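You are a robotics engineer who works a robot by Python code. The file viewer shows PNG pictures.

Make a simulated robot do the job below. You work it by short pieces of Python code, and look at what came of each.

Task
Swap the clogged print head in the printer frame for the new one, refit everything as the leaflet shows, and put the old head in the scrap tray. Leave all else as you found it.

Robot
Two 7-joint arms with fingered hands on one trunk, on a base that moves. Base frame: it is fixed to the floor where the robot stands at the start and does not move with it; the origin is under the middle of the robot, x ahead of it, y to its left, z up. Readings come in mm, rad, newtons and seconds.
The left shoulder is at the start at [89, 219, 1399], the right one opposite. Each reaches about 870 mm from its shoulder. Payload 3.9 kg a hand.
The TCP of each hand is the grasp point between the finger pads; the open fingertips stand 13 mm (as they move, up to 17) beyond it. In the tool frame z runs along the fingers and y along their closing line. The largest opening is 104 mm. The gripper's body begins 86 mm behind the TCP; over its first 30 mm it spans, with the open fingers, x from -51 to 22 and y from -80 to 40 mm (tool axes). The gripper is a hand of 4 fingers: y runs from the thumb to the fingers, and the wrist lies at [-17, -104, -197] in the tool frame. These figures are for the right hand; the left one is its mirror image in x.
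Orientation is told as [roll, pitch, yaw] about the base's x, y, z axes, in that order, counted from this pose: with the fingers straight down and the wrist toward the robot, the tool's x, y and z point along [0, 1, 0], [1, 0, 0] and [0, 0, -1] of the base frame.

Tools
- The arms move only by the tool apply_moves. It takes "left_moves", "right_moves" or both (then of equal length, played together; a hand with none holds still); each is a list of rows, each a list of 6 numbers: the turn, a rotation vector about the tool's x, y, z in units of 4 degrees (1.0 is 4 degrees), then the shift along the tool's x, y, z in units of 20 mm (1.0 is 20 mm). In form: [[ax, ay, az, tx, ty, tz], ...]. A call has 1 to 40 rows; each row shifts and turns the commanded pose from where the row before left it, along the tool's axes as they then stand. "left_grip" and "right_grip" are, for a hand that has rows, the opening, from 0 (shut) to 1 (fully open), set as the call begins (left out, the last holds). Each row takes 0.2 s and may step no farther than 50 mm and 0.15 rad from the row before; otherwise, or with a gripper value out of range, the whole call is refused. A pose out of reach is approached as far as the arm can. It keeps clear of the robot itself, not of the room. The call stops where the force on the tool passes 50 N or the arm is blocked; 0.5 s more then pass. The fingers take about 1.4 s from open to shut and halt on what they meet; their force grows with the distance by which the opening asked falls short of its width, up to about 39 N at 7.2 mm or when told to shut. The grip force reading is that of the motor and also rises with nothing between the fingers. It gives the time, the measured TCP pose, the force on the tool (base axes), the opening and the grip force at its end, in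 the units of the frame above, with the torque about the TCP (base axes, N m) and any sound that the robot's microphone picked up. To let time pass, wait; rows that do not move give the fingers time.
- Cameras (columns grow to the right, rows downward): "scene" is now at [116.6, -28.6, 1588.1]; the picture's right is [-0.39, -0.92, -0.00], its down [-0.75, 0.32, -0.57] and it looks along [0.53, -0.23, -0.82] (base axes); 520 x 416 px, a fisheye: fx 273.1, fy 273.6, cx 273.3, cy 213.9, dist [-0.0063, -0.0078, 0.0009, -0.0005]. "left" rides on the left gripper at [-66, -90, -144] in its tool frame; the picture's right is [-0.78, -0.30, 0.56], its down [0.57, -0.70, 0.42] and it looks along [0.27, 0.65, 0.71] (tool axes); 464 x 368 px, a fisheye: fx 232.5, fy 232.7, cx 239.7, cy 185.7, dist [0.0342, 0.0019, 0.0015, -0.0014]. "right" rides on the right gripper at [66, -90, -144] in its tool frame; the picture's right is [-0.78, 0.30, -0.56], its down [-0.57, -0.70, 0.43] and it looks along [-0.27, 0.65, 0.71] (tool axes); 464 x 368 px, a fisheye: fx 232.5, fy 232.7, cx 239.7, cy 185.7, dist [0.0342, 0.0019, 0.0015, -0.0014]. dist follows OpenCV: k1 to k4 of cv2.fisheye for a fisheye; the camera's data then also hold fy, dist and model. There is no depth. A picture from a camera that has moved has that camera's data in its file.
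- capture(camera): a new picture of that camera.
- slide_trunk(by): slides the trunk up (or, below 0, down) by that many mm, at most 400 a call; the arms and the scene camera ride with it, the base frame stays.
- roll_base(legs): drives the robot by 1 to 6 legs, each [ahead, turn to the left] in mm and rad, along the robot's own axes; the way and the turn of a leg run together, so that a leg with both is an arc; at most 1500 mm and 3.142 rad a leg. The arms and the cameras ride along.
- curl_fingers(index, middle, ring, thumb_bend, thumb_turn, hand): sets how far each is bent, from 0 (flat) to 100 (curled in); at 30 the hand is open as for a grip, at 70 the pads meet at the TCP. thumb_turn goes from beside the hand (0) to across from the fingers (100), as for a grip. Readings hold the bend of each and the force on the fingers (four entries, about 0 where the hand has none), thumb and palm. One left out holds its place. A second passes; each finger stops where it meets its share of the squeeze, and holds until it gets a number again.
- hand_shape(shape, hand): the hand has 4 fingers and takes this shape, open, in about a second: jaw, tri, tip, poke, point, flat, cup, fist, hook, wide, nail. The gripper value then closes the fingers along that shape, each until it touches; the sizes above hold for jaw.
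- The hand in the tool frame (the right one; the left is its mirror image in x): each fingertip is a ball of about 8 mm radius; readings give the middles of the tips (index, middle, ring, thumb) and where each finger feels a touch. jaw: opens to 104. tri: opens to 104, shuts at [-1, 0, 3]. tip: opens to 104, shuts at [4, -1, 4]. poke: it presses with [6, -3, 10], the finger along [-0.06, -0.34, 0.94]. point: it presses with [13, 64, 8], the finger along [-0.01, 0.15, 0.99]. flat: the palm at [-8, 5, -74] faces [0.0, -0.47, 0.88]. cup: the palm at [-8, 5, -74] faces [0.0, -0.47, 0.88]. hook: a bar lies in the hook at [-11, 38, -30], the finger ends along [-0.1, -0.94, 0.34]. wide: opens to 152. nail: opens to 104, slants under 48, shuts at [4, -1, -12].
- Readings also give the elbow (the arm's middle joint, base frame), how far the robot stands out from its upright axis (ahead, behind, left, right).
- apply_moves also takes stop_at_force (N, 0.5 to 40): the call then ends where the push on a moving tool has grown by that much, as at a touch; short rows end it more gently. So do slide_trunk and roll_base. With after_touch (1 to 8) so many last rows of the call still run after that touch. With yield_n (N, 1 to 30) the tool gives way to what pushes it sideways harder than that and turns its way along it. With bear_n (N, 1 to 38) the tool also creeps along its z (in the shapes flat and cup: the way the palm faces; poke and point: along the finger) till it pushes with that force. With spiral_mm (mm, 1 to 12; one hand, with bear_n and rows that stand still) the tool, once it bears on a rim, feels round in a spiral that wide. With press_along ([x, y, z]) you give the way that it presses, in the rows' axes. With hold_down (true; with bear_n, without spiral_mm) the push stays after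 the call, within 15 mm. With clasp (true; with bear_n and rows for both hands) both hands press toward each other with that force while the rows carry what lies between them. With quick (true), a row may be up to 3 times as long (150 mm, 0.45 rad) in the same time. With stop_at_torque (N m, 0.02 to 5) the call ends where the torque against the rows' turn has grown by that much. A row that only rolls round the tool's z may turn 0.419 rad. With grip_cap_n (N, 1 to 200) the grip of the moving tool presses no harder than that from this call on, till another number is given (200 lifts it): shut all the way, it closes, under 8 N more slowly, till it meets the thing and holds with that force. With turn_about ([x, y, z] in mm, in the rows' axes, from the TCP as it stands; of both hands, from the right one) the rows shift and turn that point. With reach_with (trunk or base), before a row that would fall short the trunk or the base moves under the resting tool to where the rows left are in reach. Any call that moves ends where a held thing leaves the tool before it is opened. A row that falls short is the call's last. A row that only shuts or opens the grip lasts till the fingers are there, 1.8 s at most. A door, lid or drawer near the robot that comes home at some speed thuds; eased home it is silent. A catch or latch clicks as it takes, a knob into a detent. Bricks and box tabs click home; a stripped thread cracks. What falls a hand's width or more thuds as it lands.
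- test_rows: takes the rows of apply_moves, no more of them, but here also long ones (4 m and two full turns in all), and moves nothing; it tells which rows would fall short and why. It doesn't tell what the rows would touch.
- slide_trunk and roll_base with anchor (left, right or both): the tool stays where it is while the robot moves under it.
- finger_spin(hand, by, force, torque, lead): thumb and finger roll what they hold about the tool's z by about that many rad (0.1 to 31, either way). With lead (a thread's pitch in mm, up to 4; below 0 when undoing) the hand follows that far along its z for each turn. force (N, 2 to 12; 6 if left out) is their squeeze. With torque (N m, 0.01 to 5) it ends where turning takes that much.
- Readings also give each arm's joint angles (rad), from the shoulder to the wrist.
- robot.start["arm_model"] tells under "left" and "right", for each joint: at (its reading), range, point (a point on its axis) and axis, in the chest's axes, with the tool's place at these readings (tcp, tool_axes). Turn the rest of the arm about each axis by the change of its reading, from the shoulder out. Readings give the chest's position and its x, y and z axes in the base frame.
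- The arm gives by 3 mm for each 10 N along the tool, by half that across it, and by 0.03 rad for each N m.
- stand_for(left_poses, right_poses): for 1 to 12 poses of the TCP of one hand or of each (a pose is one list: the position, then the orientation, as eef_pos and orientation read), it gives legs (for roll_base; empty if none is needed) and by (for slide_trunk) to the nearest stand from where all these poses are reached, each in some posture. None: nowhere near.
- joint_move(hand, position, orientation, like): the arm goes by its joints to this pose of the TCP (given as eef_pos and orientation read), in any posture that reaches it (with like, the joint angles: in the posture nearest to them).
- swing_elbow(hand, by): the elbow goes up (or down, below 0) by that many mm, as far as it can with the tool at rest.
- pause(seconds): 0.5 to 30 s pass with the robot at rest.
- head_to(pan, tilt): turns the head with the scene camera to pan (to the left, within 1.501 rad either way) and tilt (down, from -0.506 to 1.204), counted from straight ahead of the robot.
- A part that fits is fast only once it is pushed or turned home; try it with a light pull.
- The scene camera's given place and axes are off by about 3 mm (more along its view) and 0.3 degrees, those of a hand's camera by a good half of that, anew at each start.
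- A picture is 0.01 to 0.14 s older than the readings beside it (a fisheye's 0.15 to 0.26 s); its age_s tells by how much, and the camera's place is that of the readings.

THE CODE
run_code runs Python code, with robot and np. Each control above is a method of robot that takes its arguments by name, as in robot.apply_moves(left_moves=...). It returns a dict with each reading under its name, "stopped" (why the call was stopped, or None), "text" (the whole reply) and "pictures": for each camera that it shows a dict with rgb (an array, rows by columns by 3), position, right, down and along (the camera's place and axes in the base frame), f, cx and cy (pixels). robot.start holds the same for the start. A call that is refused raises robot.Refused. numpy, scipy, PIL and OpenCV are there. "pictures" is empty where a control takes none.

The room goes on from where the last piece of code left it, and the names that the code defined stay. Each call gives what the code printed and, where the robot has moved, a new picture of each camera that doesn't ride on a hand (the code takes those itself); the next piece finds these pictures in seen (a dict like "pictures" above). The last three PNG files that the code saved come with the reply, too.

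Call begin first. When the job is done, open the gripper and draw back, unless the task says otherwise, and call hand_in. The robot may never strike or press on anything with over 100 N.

Request:
begin()

```text
The code runs in /workdir/runs/start0.
time_s: 0.0
left_eef_pos: [630.6, 6.4, 1060.1]
left_orientation: [0.0, 0.0, 0.0]
left_force: [-0.3, -0.3, 0.1]
left_wrist_torque: [-0.01, 0.03, 0.01]
left_finger_gap: 103.5
left_gripper_force: 0.0
left_shape: jaw
left_bend: [30.0, 30.0, 30.0, 30.0, 98.0]
left_finger forces: [0.0, 0.1, 0.1, 0.0, 0.0, 0.1]
left_fingertips: [[-11.8, 59.1, 2.9], [10.9, 59.9, 3.9], [34.6, 60.6, 0.4], [-0.4, -59.4, 1.3]]
left_joint angles: [1.185, 0.634, -1.199, 1.4, -2.381, 1.148, -2.019]
left_elbow: [356.2, 311.5, 1326.6]
right_eef_pos: [418.6, -439.6, 1004.2]
right_orientation: [-0.002, 0.001, 0.002]
right_force: [0.8, 0.1, 0.1]
right_wrist_torque: [-0.01, 0.0, 0.02]
right_finger_gap: 103.8
right_gripper_force: 0.1
right_shape: jaw
right_bend: [30.0, 30.0, 30.0, 30.0, 98.0]
right_finger forces: [0.1, 0.0, 0.0, 0.0, 0.0, 0.1]
right_fingertips: [[12.0, 58.7, 3.2], [-11.2, 60.3, 4.2], [-35.0, 59.3, 0.2], [-0.5, -60.3, 1.5]]
right_joint angles: [-0.384, 1.88, -0.565, 1.976, -0.286, -0.168, 2.033]
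right_elbow: [80.0, -503.9, 1453.8]
trunk travel left (down, up): [-839.0, 101.0]
robot x, y, heading: [0.9, -4.2, 0.004]
stands out: [708.0, 235.0, 382.0, 571.0]
chest position: [-0.0, 0.5, 1386.7]
chest axes: [[1.0, 0.0, -0.0002], [0.0, 1.0, 0.0001], [0.0002, -0.0001, 1.0]]
head pan, tilt: [-0.405, 0.958]
at 0 s; pictures: scene
```

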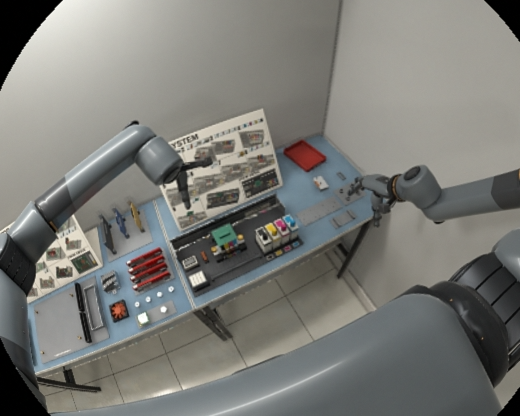

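```python
import numpy as np, cv2, os
from PIL import Image
print(os.getcwd())
print(robot.start.keys())
print(robot.start['arm_model'])
def save(p,name,s=2,crop=None):
    im=p['rgb']
    if crop: im=im[crop[1]:crop[3],crop[0]:crop[2]]
    im=cv2.resize(im,None,fx=s,fy=s,interpolation=cv2.INTER_CUBIC)
    Image.fromarray(im).save(name)
for c in ['scene','left','right']:
    r=robot.capture(camera=c)
    p=r['pictures'][c]
    print({k:v for k,v in p.items() if k!='rgb'})
    save(p,c+'.png',2)
print(r['text'])
```

```text
/workdir/runs/start0
dict_keys(['stopped', 'text', 'time_s', 'left_eef_pos', 'left_orientation', 'left_force', 'left_wrist_torque', 'left_finger_gap', 'left_gripper_force', 'left_shape', 'left_bend', 'left_finger forces', 'left_fingertips', 'left_joint angles', 'left_elbow', 'right_eef_pos', 'right_orientation', 'right_force', 'right_wrist_torque', 'right_finger_gap', 'right_gripper_force', 'right_shape', 'right_bend', 'right_finger forces', 'right_fingertips', 'right_joint angles', 'right_elbow', 'trunk travel left (down, up)', 'robot x, y, heading', 'stands out', 'chest position', 'chest axes', 'head pan, tilt', 'pictures', 'arm_model'])
{'left': {'at': [1.18508, 0.63338, -1.19904, 1.39906, -2.38115, 1.14878, -2.01917], 'range': [[-1.15192, 2.96706], [-0.40143, 2.56563], [-2.56563, 2.56563], [0.03491, 2.51327], [-2.86234, 2.86234], [-2.00713, 2.00713], [-3.00197, 3.00197]], 'point': [[69.8, 153.7, 0.1], [88.8, 219.5, 12.3], [164.8, 255.7, -8.8], [354.5, 313.2, -59.4], [439.4, 240.5, -75.9], [525.5, 23.3, -129.9], [558.6, 23.3, -173.8]], 'axis': [[0.0, -0.9554, -0.2954], [0.3761, -0.2737, 0.8852], [-0.8755, -0.4177, 0.2429], [-0.2402, -0.0597, -0.9689], [-0.5626, 0.8219, 0.0888], [0.7193, 0.4337, 0.5427], [-0.6022, -0.0002, 0.7983]], 'slides': [False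, False, False, False, False, False, False], 'tcp': [630.1, 6.5, -326.4], 'tool_axes': [[-0.0003, 1.0, 0.0], [1.0, 0.0003, 0.0005], [0.0005, 0.0, -1.0]]}, 'right': {'at': [-0.38467, 1.88007, -0.56531, 1.97519, -0.28623, -0.16685, 2.03313], 'range': [[-1.15192, 2.96706], [-0.40143, 2.56563], [-2.56563, 2.56563], [0.03491, 2.51327], [-2.86234, 2.86234], [-2.00713, 2.00713], [-3.00197, 3.00197]], 'point': [[69.8, -153.3, 0.1], [62.1, -222.4, 1.5], [62.4, -305.1, 27.9], [80.4, -505.2, 66.3], [145.5, -517.9, -25.2], [313.1, -455.8, -185.1], [346.2, -455.8, -229.0]], 'axis': [[0.0, -0.9553, 0.2957], [-0.927, 0.1109, 0.3583], [0.0035, -0.9527, 0.3039], [0.8133, 0.1795, 0.5534], [0.5335, 0.1493, -0.8325], [0.7147, 0.4467, 0.5382], [0.6012, 0.0007, -0.7991]], 'slides': [False, False, False, False, False, False, False], 'tcp': [417.4, -438.9, -381.7], 'tool_axes': [[-0.001, 1.0, 0.0001], [1.0, 0.001, -0.0007], [-0.0007, 0.0001, -1.0]]}}
{'position': array([ 116.6,  -28.6, 1588.1]), 'right': array([-3.940e-01, -9.191e-01, -1.000e-04]), 'down': array([-0.7521,  0.3225, -0.5748]), 'along': array([ 0.5283, -0.2264, -0.8183]), 'f': 273.1, 'cx': 273.3, 'cy': 213.9, 'fy': 273.6, 'dist': array([-0.0063, -0.0078,  0.0009, -0.0005]), 'model': 'fisheye', 'age_s': 0.203}
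{'position': array([ 540.2,  -59.5, 1203.6]), 'right': array([-0.2954, -0.7764, -0.5567]), 'down': array([-0.7015,  0.5719, -0.4253]), 'along': array([ 0.6486,  0.2649, -0.7136]), 'f': 232.5, 'cx': 239.7, 'cy': 185.7, 'fy': 232.7, 'dist': array([ 0.0342,  0.0019,  0.0015, -0.0014]), 'model': 'fisheye', 'age_s': 0.193}
{'position': array([ 327.7, -373.3, 1146.8]), 'right': array([ 0.2983, -0.7756,  0.5563]), 'down': array([-0.7012, -0.5735, -0.4236]), 'along': array([ 0.6476, -0.2636, -0.7149]), 'f': 232.5, 'cx': 239.7, 'cy': 185.7, 'fy': 232.7, 'dist': array([ 0.0342,  0.0019,  0.0015, -0.0014]), 'model': 'fisheye', 'age_s': 0.197}
taken
at 0 s; pictures: scene.png, left.png, right.png
```

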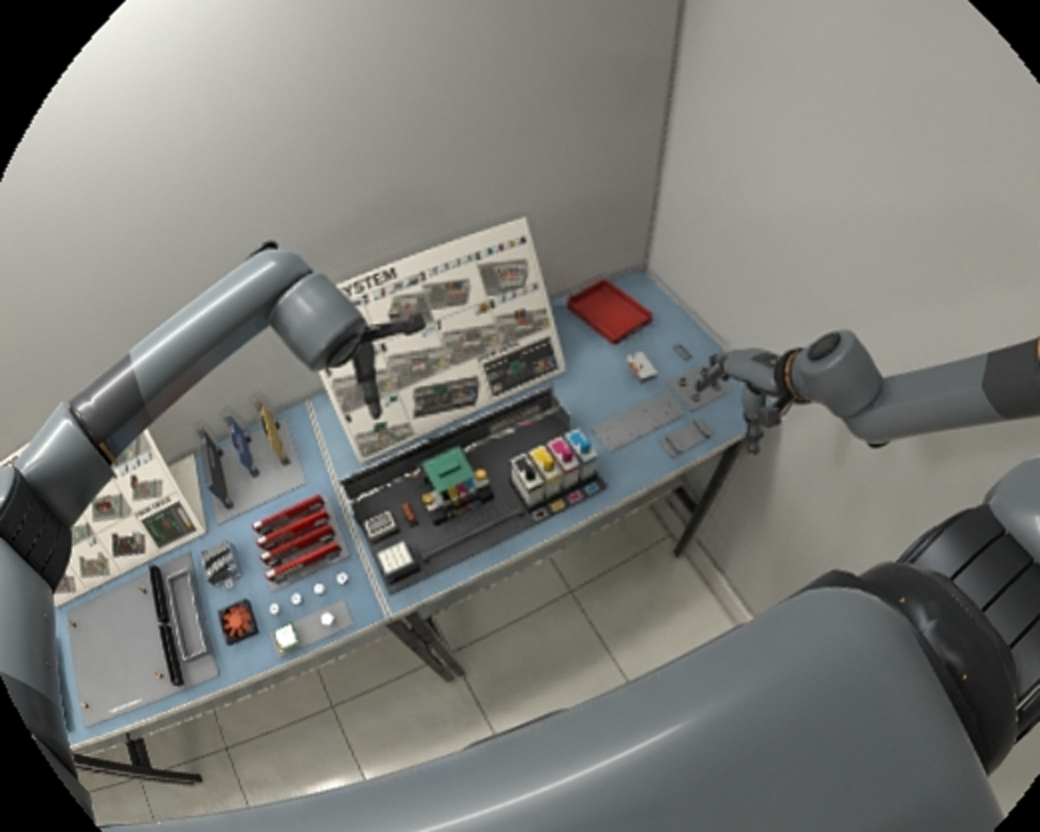

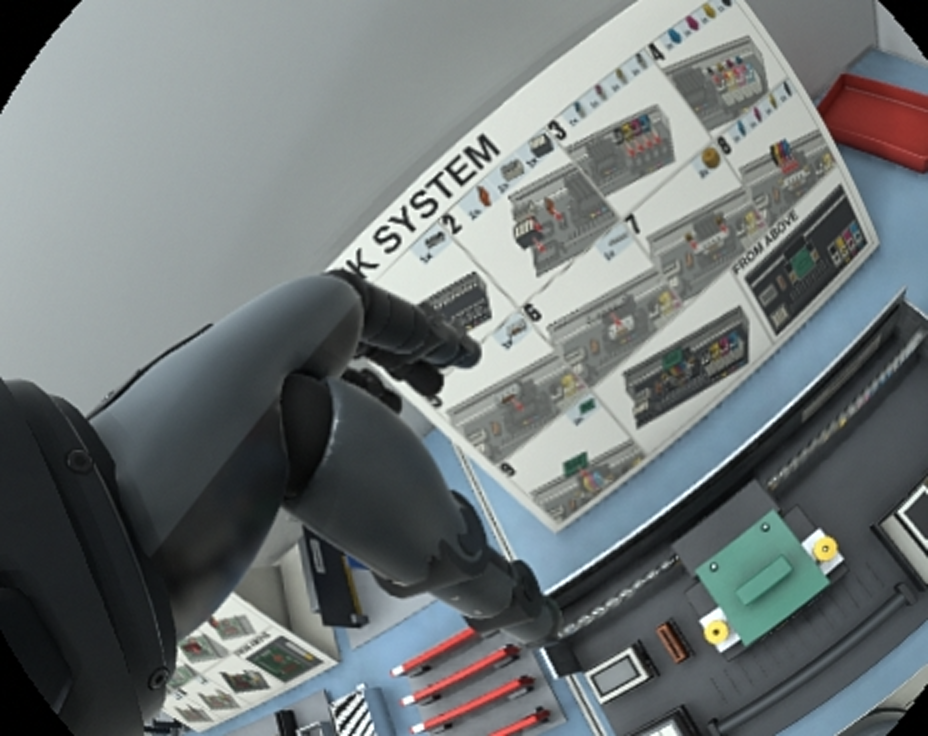

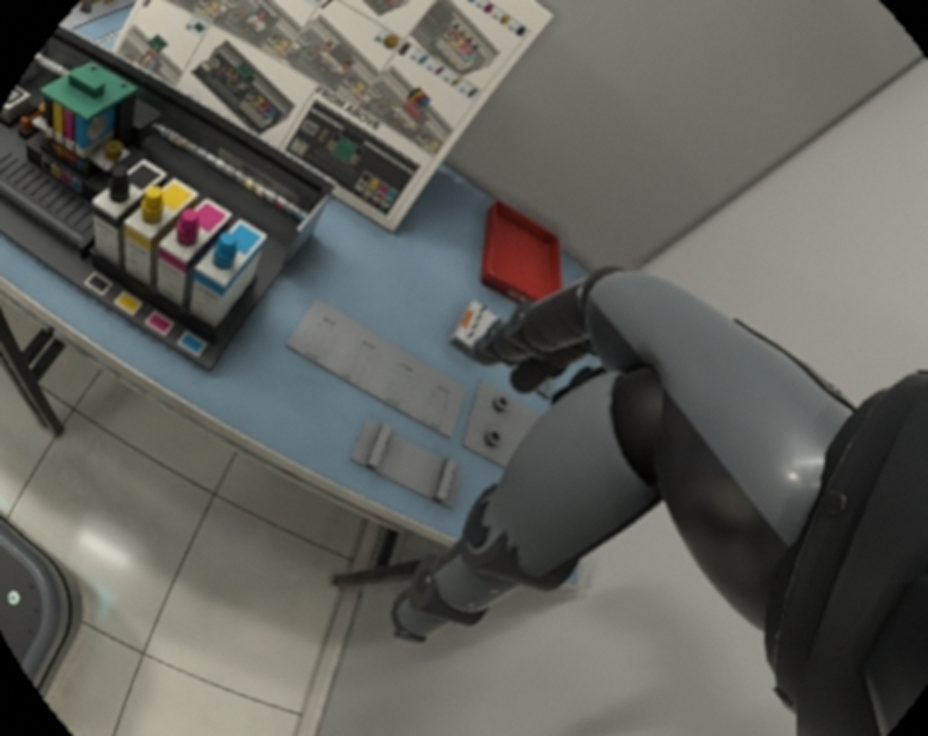

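```python
from scipy.spatial.transform import Rotation as Rot
import pickle, time
R0=np.array([[0,1,0],[1,0,0],[0,0,-1.]]).T
def o2R(o): return Rot.from_euler('xyz',o).as_matrix()@R0
def R2o(R): return Rot.from_matrix(R@R0.T).as_euler('xyz')
def ray(p,u,v):
    x=(u-p['cx'])/p['f']; y=(v-p['cy'])/p['fy']
    td=np.hypot(x,y); k=p['dist']; t=td
    for i in range(20):
        f=t*(1+k[0]*t**2+k[1]*t**4+k[2]*t**6+k[3]*t**8)-td
        df=1+3*k[0]*t**2+5*k[1]*t**4+7*k[2]*t**6+9*k[3]*t**8
        t-=f/df
    s=np.sin(t)/td if td>1e-9 else 1
    d=x*s*p['right']+y*s*p['down']+np.cos(t)*p['along']
    return d/np.linalg.norm(d)
def proj(p,P):
    P=np.asarray(P,float); d=P-p['position']
    x=d@p['right']; y=d@p['down']; z=d@p['along']
    r=np.hypot(x,y); t=np.arctan2(r,z); k=p['dist']
    td=t*(1+k[0]*t**2+k[1]*t**4+k[2]*t**6+k[3]*t**8)
    s=td/np.maximum(r,1e-9)
    return np.stack([p['cx']+p['f']*x*s,p['cy']+p['fy']*y*s],-1)
def onz(p,u,v,z):
    d=ray(p,u,v); return p['position']+d*(z-p['position'][2])/d[2]
def tri(obs):
    A=np.zeros((3,3));b=np.zeros(3)
    for p,u,v in obs:
        d=ray(p,u,v);M=np.eye(3)-np.outer(d,d);A+=M;b+=M@p['position']
    P=np.linalg.solve(A,b)
    return P.round(1),[float(np.linalg.norm(proj(p,P)-[u,v]).round(1)) for p,u,v in obs]
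PIC={}
def cap(c,name=None):
    r=robot.capture(camera=c); p=r['pictures'][c]
    if name: PIC[name]=p
    return p
s0=cap('scene','s0');l0=cap('left','l0');r0=cap('right','r0')
def h2(u,v,s=2): return ((u+.5)/s-.5,(v+.5)/s-.5)
print('nutR',tri([(s0,*h2(481,474)),(l0,*h2(826,549)),(r0,*h2(114,148))]))
print('nutL',tri([(s0,*h2(429,498)),(l0,*h2(716,632))]))
print('leaf BR',tri([(s0,*h2(565,372)),(l0,*h2(878,243)),(r0,*h2(394,229))]))
print('leaf BL',tri([(s0,*h2(362,461)),(l0,*h2(558,532))]))
print('leaf TR',tri([(s0,*h2(526,217)),(r0,*h2(552,15))]))
print('plate c',tri([(s0,*h2(607,451)),(r0,*h2(288,344))]))
print('tray',tri([(s0,*h2(568,300)),(r0,*h2(497,201))]))
print('handle',tri([(s0,*h2(449,466)),(l0,*h2(764,579)),(r0,*h2(88,77))]))
```

```text
nutR (array([ 549.7, -105.2,  854.2]), [1.0, 2.0, 1.3])
nutL (array([538.4, -14.1, 859.9]), [0.2, 0.6])
leaf BR (array([ 732.3, -335.6,  803.2]), [1.7, 1.5, 1.8])
leaf BL (array([681.7,  78.3, 809.2]), [0.3, 0.7])
leaf TR (array([ 886.4, -319.3, 1060.4]), [0.4, 0.6])
plate c (array([ 550.6, -329.8,  779.9]), [0.3, 0.6])
tray (array([ 908.9, -418. ,  811.8]), [0.6, 0.9])
handle (array([554. , -59.6, 900.5]), [0.6, 1.8, 1.1])
at 0 s; pictures: none, as the robot has not moved
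```

```python
ST={}
def upd(r):
    global ST
    ST.update({k:v for k,v in r.items() if k not in('pictures',)})
    return r
upd(robot.start)
def pose(h): return np.array(ST[h+'_eef_pos'],float), o2R(ST[h+'_orientation'])
def rows_between(p0,Ra,p1,Rb,step=25,astep=0.1,n=None):
    p1=np.asarray(p1,float)
    rv=Rot.from_matrix(Ra.T@Rb).as_rotvec()
    if n is None: n=max(1,int(np.ceil(np.linalg.norm(p1-p0)/step-1e-6)),int(np.ceil(np.linalg.norm(rv)/astep-1e-6)))
    rows=[];R=Ra.copy();dp=(p1-p0)/n
    for i in range(n):
        rows.append(list(np.degrees(rv/n)/4)+list(R.T@dp/20))
        R=R@Rot.from_rotvec(rv/n).as_matrix()
    return [[float(x) for x in r] for r in rows]
def brief(h,r=None):
    print(h,'t',ST['time_s'],'pos',ST[h+'_eef_pos'],'ori',ST[h+'_orientation'],'F',ST[h+'_force'],'T',ST[h+'_wrist_torque'],'gap',ST[h+'_finger_gap'],'gf',ST[h+'_gripper_force'],'stopped',ST.get('stopped'))
def goto(h,p=None,R=None,step=25,astep=0.1,grip=None,quiet=False,**kw):
    p0,Ra=pose(h)
    if p is None:p=p0
    if R is None:R=Ra
    rows=rows_between(p0,Ra,p,R,step,astep)
    while rows:
        a={h+'_moves':rows[:40]}
        if grip is not None:a[h+'_grip']=grip
        r=upd(robot.apply_moves(**a,**kw)); rows=rows[40:]
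        if r['stopped']: break
    if not quiet: brief(h)
    return r
def test(h,p,R):
    p0,Ra=pose(h)
    r=robot.test_rows(**{h+'_moves':rows_between(p0,Ra,p,R,45,0.14)})
    return r['text']
CAMP={'left':np.array([-66,-90,-144.]),'right':np.array([66,-90,-144.])}
LB=np.array([681.7,78.3,805]);LU=np.array([50.6,-414,0]);LU/=np.linalg.norm(LU)
LV=np.array([154,16,257.]);LV-=LU*(LV@LU);LV/=np.linalg.norm(LV);LN=np.cross(LU,LV);print(LU,LV,LN)
R=o2R([0,-0.45,0.15])
T=LB+LU*150+LV*170
C=T+LN*270
P=C-R@CAMP['left'];print(P,(P-LB)@LN,(P+R@[0,60,12]-LB)@LN)
print(test('left',P,R))
```

```text
[ 0.12131943 -0.99261352  0.        ] [0.51216304 0.0625977  0.85660408] [-0.85027679 -0.10392272  0.51597428]
[689.58993965  -1.28009574 999.41826303] 101.87636975013753 59.0366601841705
every row is in reach
left fingertips at the last pose, as now bent (base frame): [[745.0, -5.0, 1022.0], [743.0, 18.0, 1022.0], [737.0, 41.0, 1025.0], [636.0, -9.0, 972.0]]
at 0 s; pictures: scene
```

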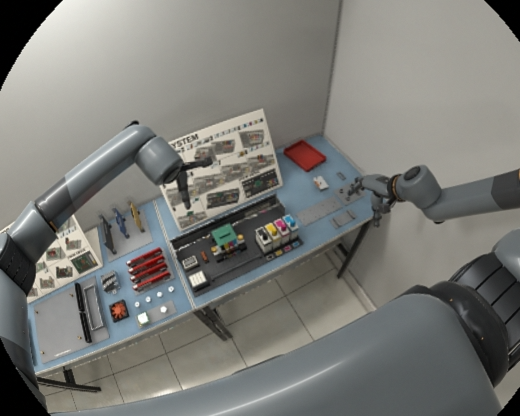

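```python
upd(robot.hand_shape(shape='fist',hand='left'))
P=P+np.array([0,70,0])
goto('left',P,R); print(P)
p=cap('left','l1'); save(p,'a.png',2)
def rect(p,O,U,V,u0,u1,v0,v1,s=3,interp=cv2.INTER_CUBIC):
    us=np.arange(u0,u1,1/s);vs=np.arange(v1,v0,-1/s)
    G=O+us[None,:,None]*U+vs[:,None,None]*V
    m=proj(p,G).astype(np.float32)
    return cv2.remap(p['rgb'],m[...,0],m[...,1],interp)
Image.fromarray(rect(p,LB,LU,LV,-20,440,-20,320,3)).save('b.png')
```

```text
left t 3.2 pos [689.3, 70.0, 997.0] ori [-0.001, -0.451, 0.148] F [-1.2, -0.4, -0.2] T [0.02, 0.03, 0.01] gap 0.1 gf 0.0 stopped None
[689.58993965  68.71990426 999.41826303]
at 3 s; pictures: scene, a.png, b.png
```

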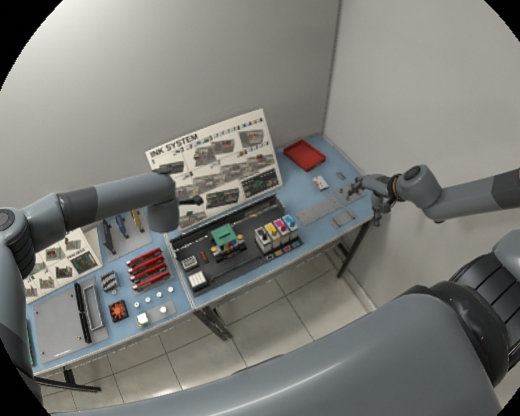

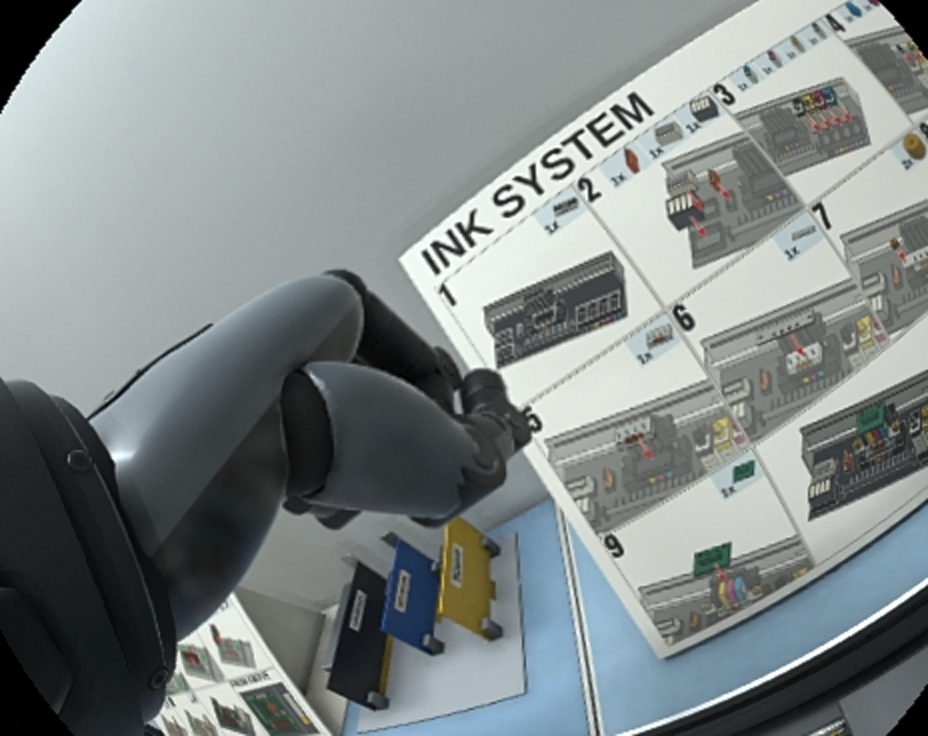

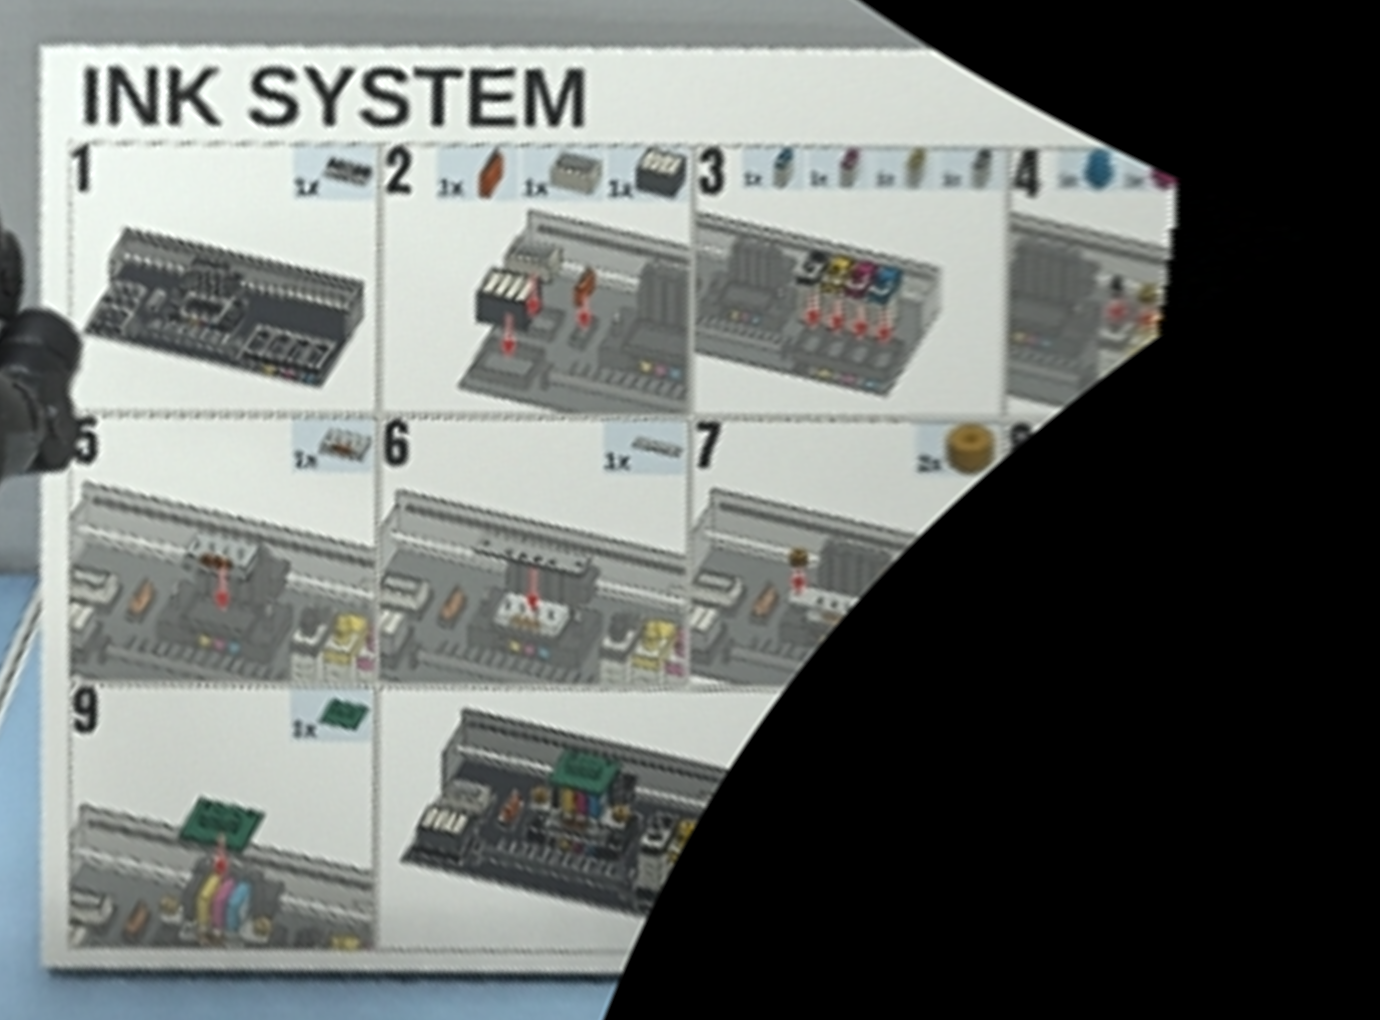

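```python
def leafview(u,v,D,R):
    T=LB+LU*u+LV*v; C=T+LN*D; P=C-R@CAMP['left']
    pts=[P+R@np.array([x,y,z]) for x in(-29,51) for y in(-52,42) for z in (-10,-129)]
    print(P.round(),'clear',min((q-LB)@LN for q in pts).round(),'minz',min(q[2] for q in pts).round())
    return P
R=o2R([0,-0.45,0.15])
P=leafview(60,150,215,R); goto('left',P,R)
p=cap('left','l2'); Image.fromarray(rect(p,LB,LU,LV,0,220,0,185,6)).save('a.png')
P=leafview(260,160,215,R); print(test('left',P,R)); goto('left',P,R)
p=cap('left','l3'); Image.fromarray(rect(p,LB,LU,LV,200,430,0,280,5)).save('b.png'); save(p,'c.png')
```

```text
[715.  93. 954.] clear 32.0 minz 940.0
left t 4.4 pos [714.6, 91.3, 954.6] ori [-0.001, -0.448, 0.148] F [0.4, -0.5, -0.2] T [0.01, -0.01, 0.02] gap 0.1 gf 0.1 stopped None
[ 745. -105.  962.] clear 32.0 minz 949.0
left hand would fall short: row 5 (row 5: joint 5 at its end (1 is at the shoulder); short by 38.0 mm and 0.0 rad; the last pose is in reach with the trunk moved by -50.0 mm; with reach_with the robot looks for a place from which the rows are in reach)
left fingertips at the last pose, as now bent (base frame): [[719.0, -118.0, 1011.0], [714.0, -99.0, 1011.0], [707.0, -81.0, 1016.0], [756.0, -125.0, 987.0]]
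left t 6.2 pos [738.5, -65.9, 961.9] ori [0.007, -0.446, 0.149] F [0.6, -0.2, -0.1] T [-0.02, -0.01, -0.01] gap 0.1 gf 0.0 stopped None
at 6 s; pictures: scene, a.png, b.png, c.png
```

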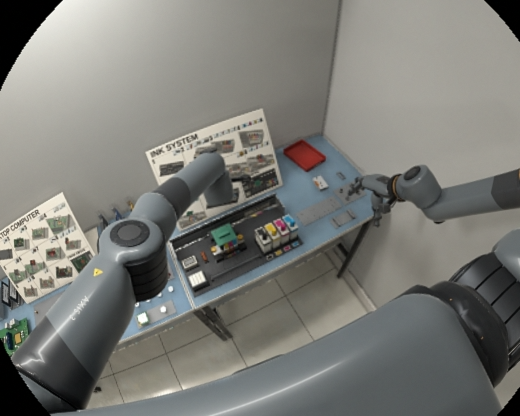

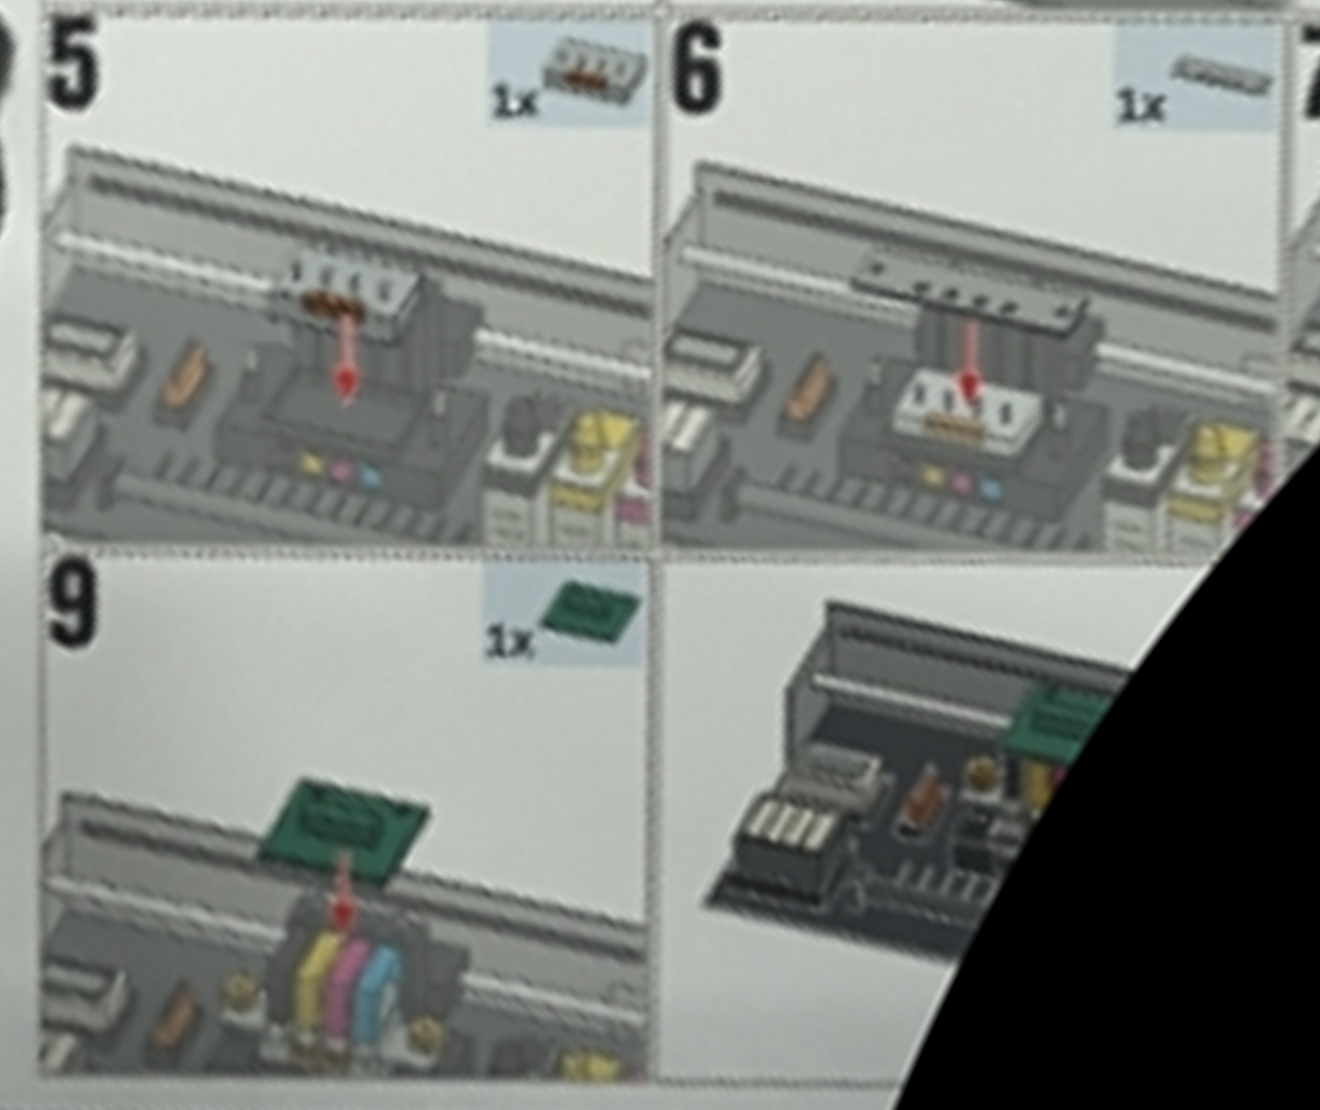

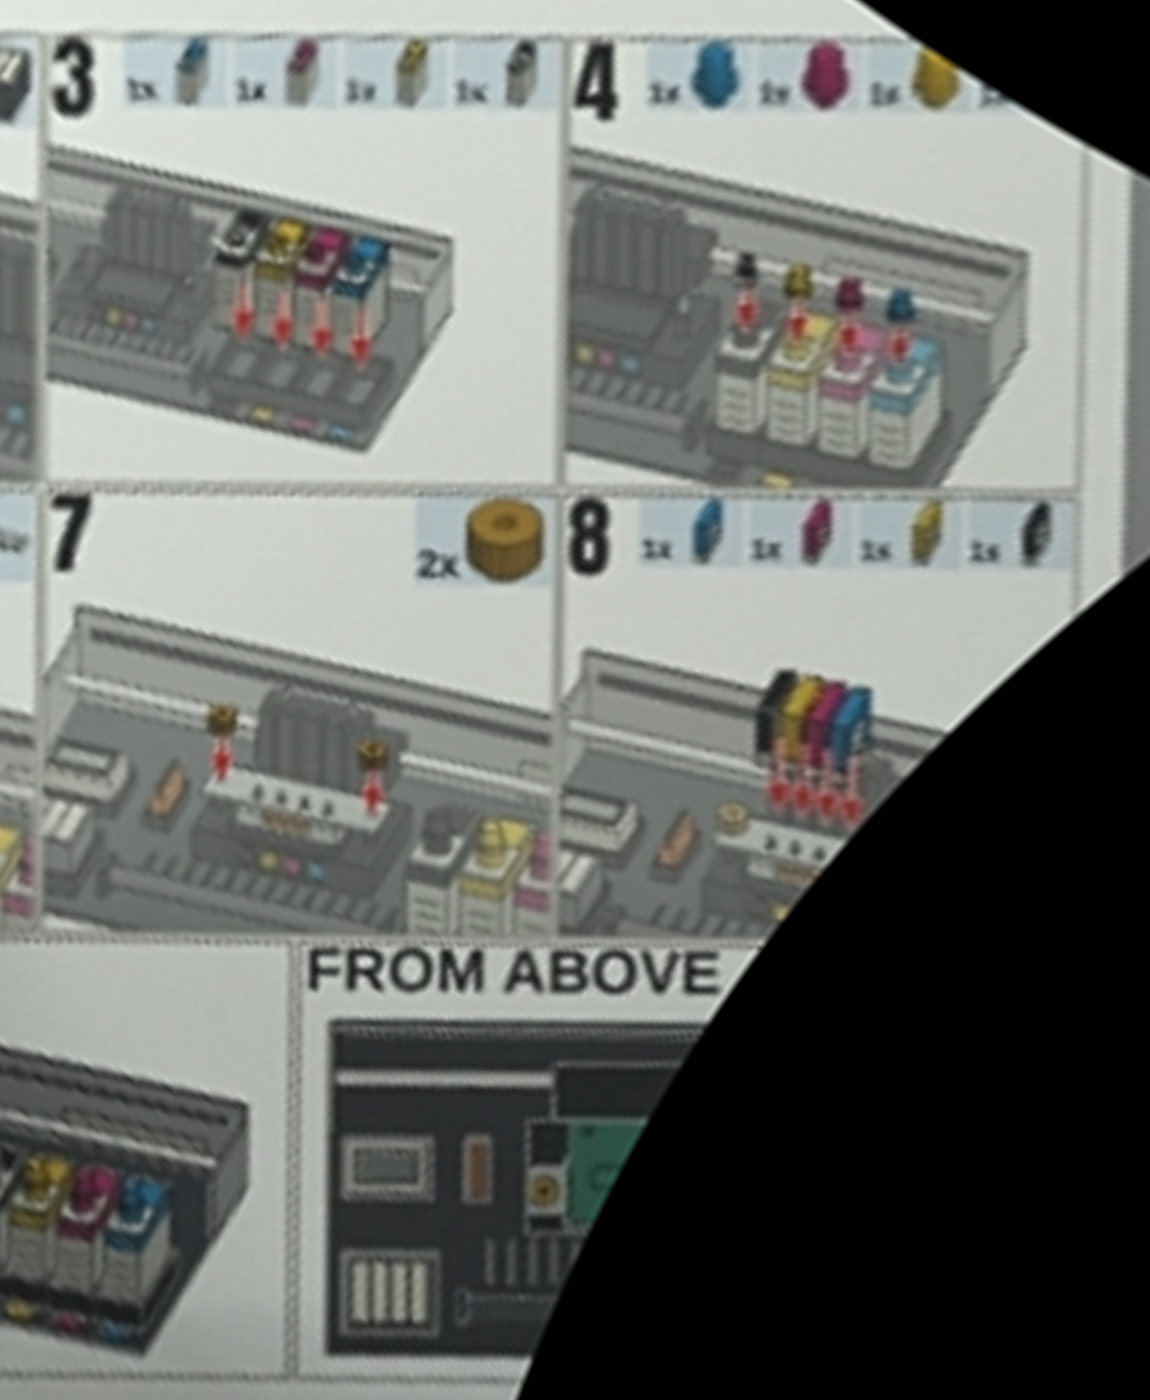

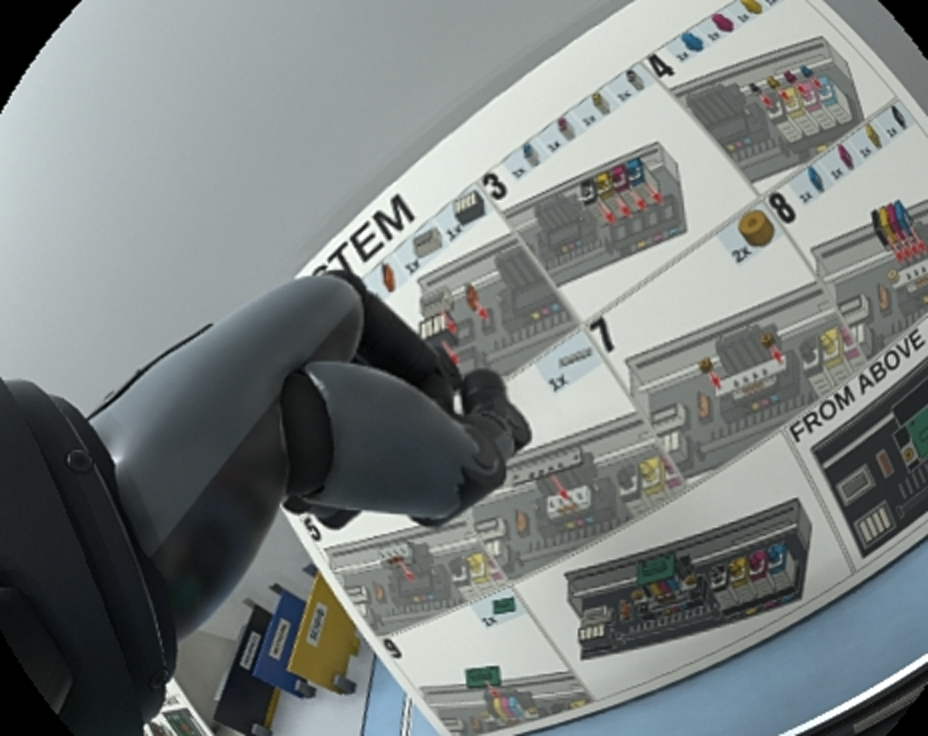

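```python
def ok(h,p,R):
    t=test(h,p,R); 
    good='every row is in reach' in t
    if not good: print(t.split('\n')[0])
    return good
def go(h,p,R=None,**kw):
    if R is None:R=pose(h)[1]
    if not ok(h,p,R): raise RuntimeError('unreachable')
    return goto(h,p,R,**kw)
go('left',[600,20,1010],o2R([0,-0.1,0.1]))
go('left',[510,30,930],o2R([0,0,0.1]))
p=cap('left','l4'); save(p,'a.png',3)
print(ST['left_joint angles'],ST['left_elbow'])
```

```text
left t 8.2 pos [601.6, 17.9, 1008.9] ori [-0.008, -0.102, 0.104] F [0.1, -0.7, 0.1] T [-0.01, 0.0, 0.01] gap 0.1 gf 0.0 stopped None
left t 9.5 pos [506.7, 30.6, 930.3] ori [0.004, -0.003, 0.101] F [-0.1, -0.2, -0.4] T [0.03, 0.0, 0.02] gap 0.1 gf 0.1 stopped None
[1.452, 0.552, -1.925, 1.632, -2.452, 1.021, -1.171] [375.8, 274.8, 1375.5]
at 10 s; pictures: scene, a.png
```

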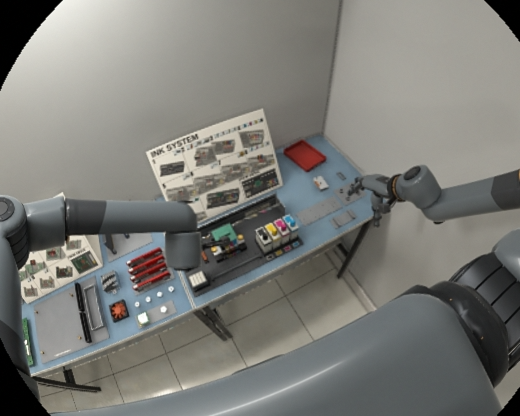

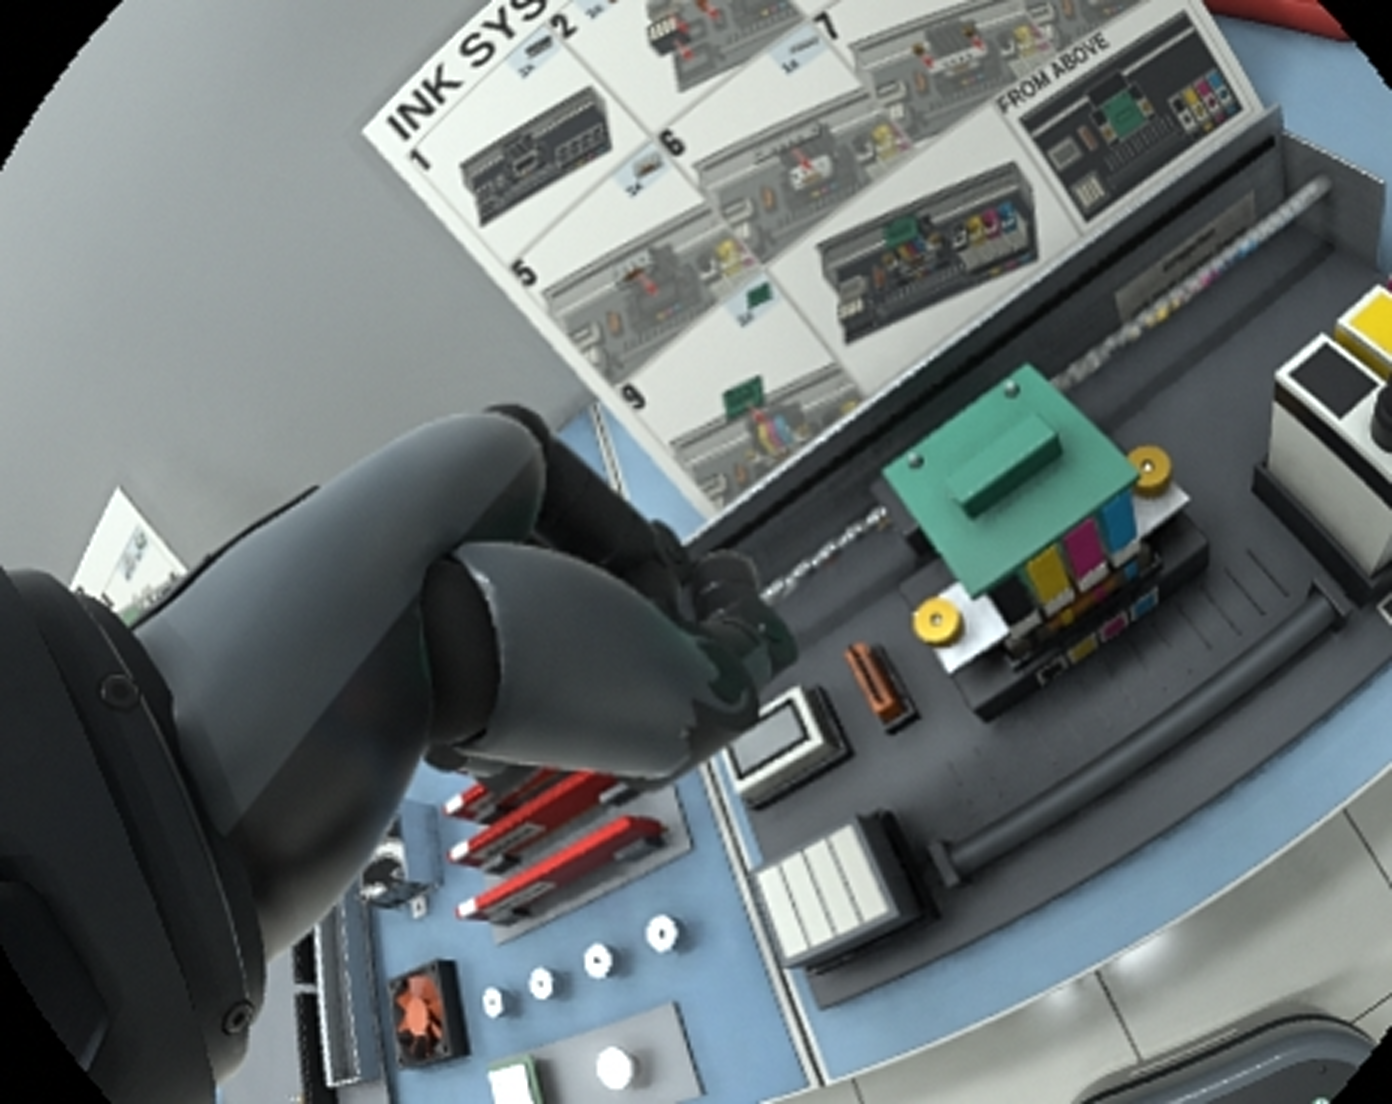

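```python
def ortho(p,z,x0,x1,y0,y1,s=2,grid=50,name=None):
    # up = +x, right = -y
    xs=np.arange(x1,x0,-1/s);ys=np.arange(y1,y0,-1/s)
    G=np.stack(np.broadcast_arrays(xs[:,None],ys[None,:],np.array(z,float)),-1)
    m=proj(p,G).astype(np.float32)
    im=cv2.remap(p['rgb'],m[...,0],m[...,1],cv2.INTER_CUBIC)
    if grid:
        ov=im.copy()
        for x in np.arange(np.ceil(x0/grid)*grid,x1,grid):
            r=int(round((x1-x)*s));cv2.line(ov,(0,r),(im.shape[1],r),(255,0,0),1)
        for y in np.arange(np.ceil(y0/grid)*grid,y1,grid):
            c=int(round((y1-y)*s));cv2.line(ov,(c,0),(c,im.shape[0]),(255,0,0),1)
        im=cv2.addWeighted(im,0.7,ov,0.3,0)
        for x in np.arange(np.ceil(x0/grid)*grid,x1,grid):
            cv2.putText(im,'%g'%x,(2,int((x1-x)*s)-2),0,0.45,(255,60,0),1)
        for y in np.arange(np.ceil(y0/grid)*grid,y1,grid):
            cv2.putText(im,'%g'%y,(int((y1-y)*s)+2,12),0,0.45,(255,60,0),1)
    if name: Image.fromarray(im).save(name)
    return im
s1=cap('scene','s1')
ortho(s1,785,300,1100,-900,200,1.3,100,'a.png')
ortho(PIC['r0'],785,400,1000,-800,-200,2,50,'b.png');
```

```text
at 10 s; pictures: a.png, b.png
```

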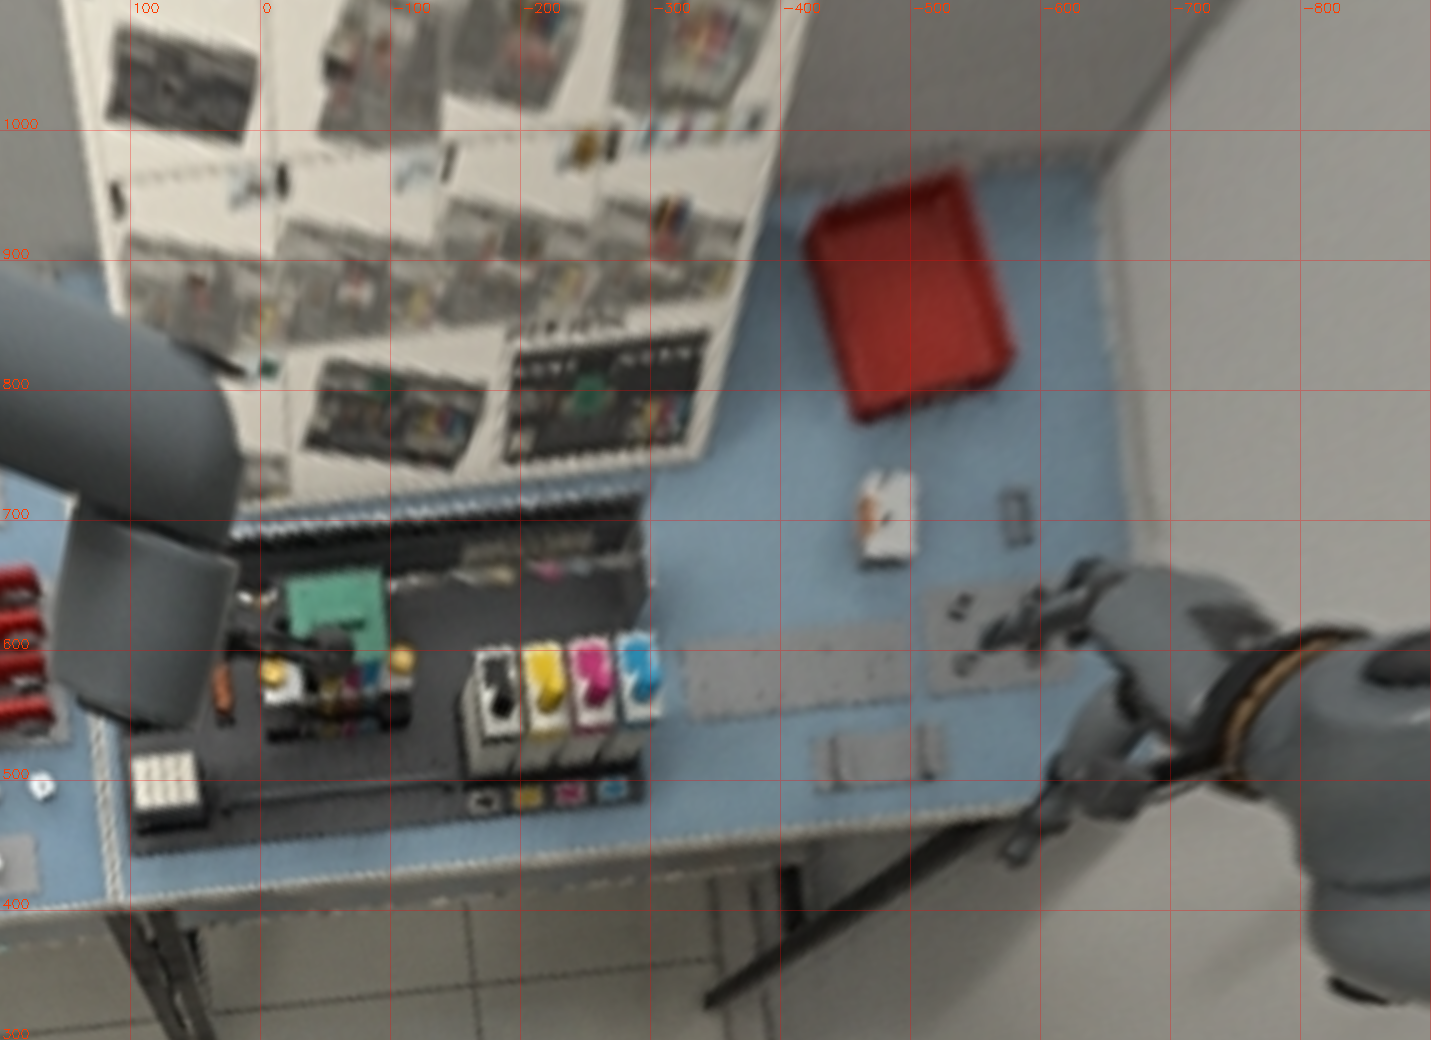

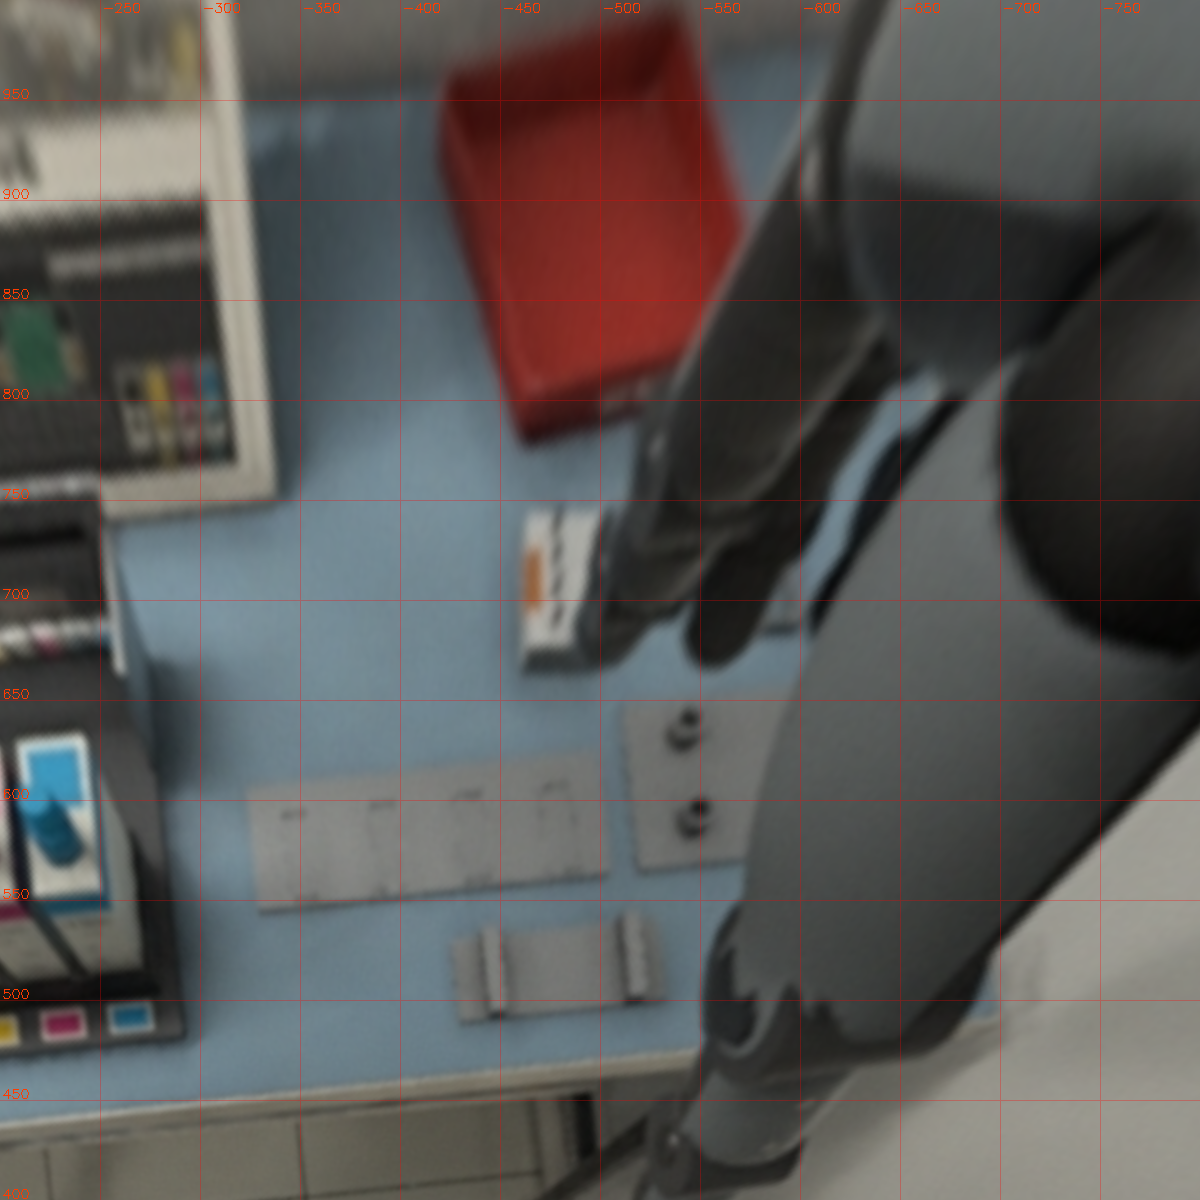

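```python
print(onz(s0,230,338,0),onz(s0,338,277,0),onz(s0,375,312,0), onz(s0,260,362,250))
yw=0.12
rp=[[545,-60,830,0,0,yw],[545,-60,950,0,0,yw],[580,-345,810,0,0,yw],[588,-545,800,0,0,yw],[630,-540,800,0,0,yw],[515,-480,800,0,0,yw],[700,-480,795,0,0,-1.57]]
r=robot.stand_for(right_poses=rp);print(r['text'])
r=robot.stand_for(right_poses=rp+[[840,-490,810,0,-0.4,-0.3]]);print(r['text'])
print(ST['stands out'])
```

```text
[441.41133197 102.65985297   0.        ] [ 533.70340985 -652.09832306    0.        ] [ 221.60654604 -752.03669763    0.        ] [226.50169649  -7.71708566 250.        ]
legs: [[150.0, 0.0]]
by: -300.0
legs: [[150.0, 0.0]]
by: -400.0
[550.0, 235.0, 347.0, 571.0]
at 10 s; pictures: scene
```

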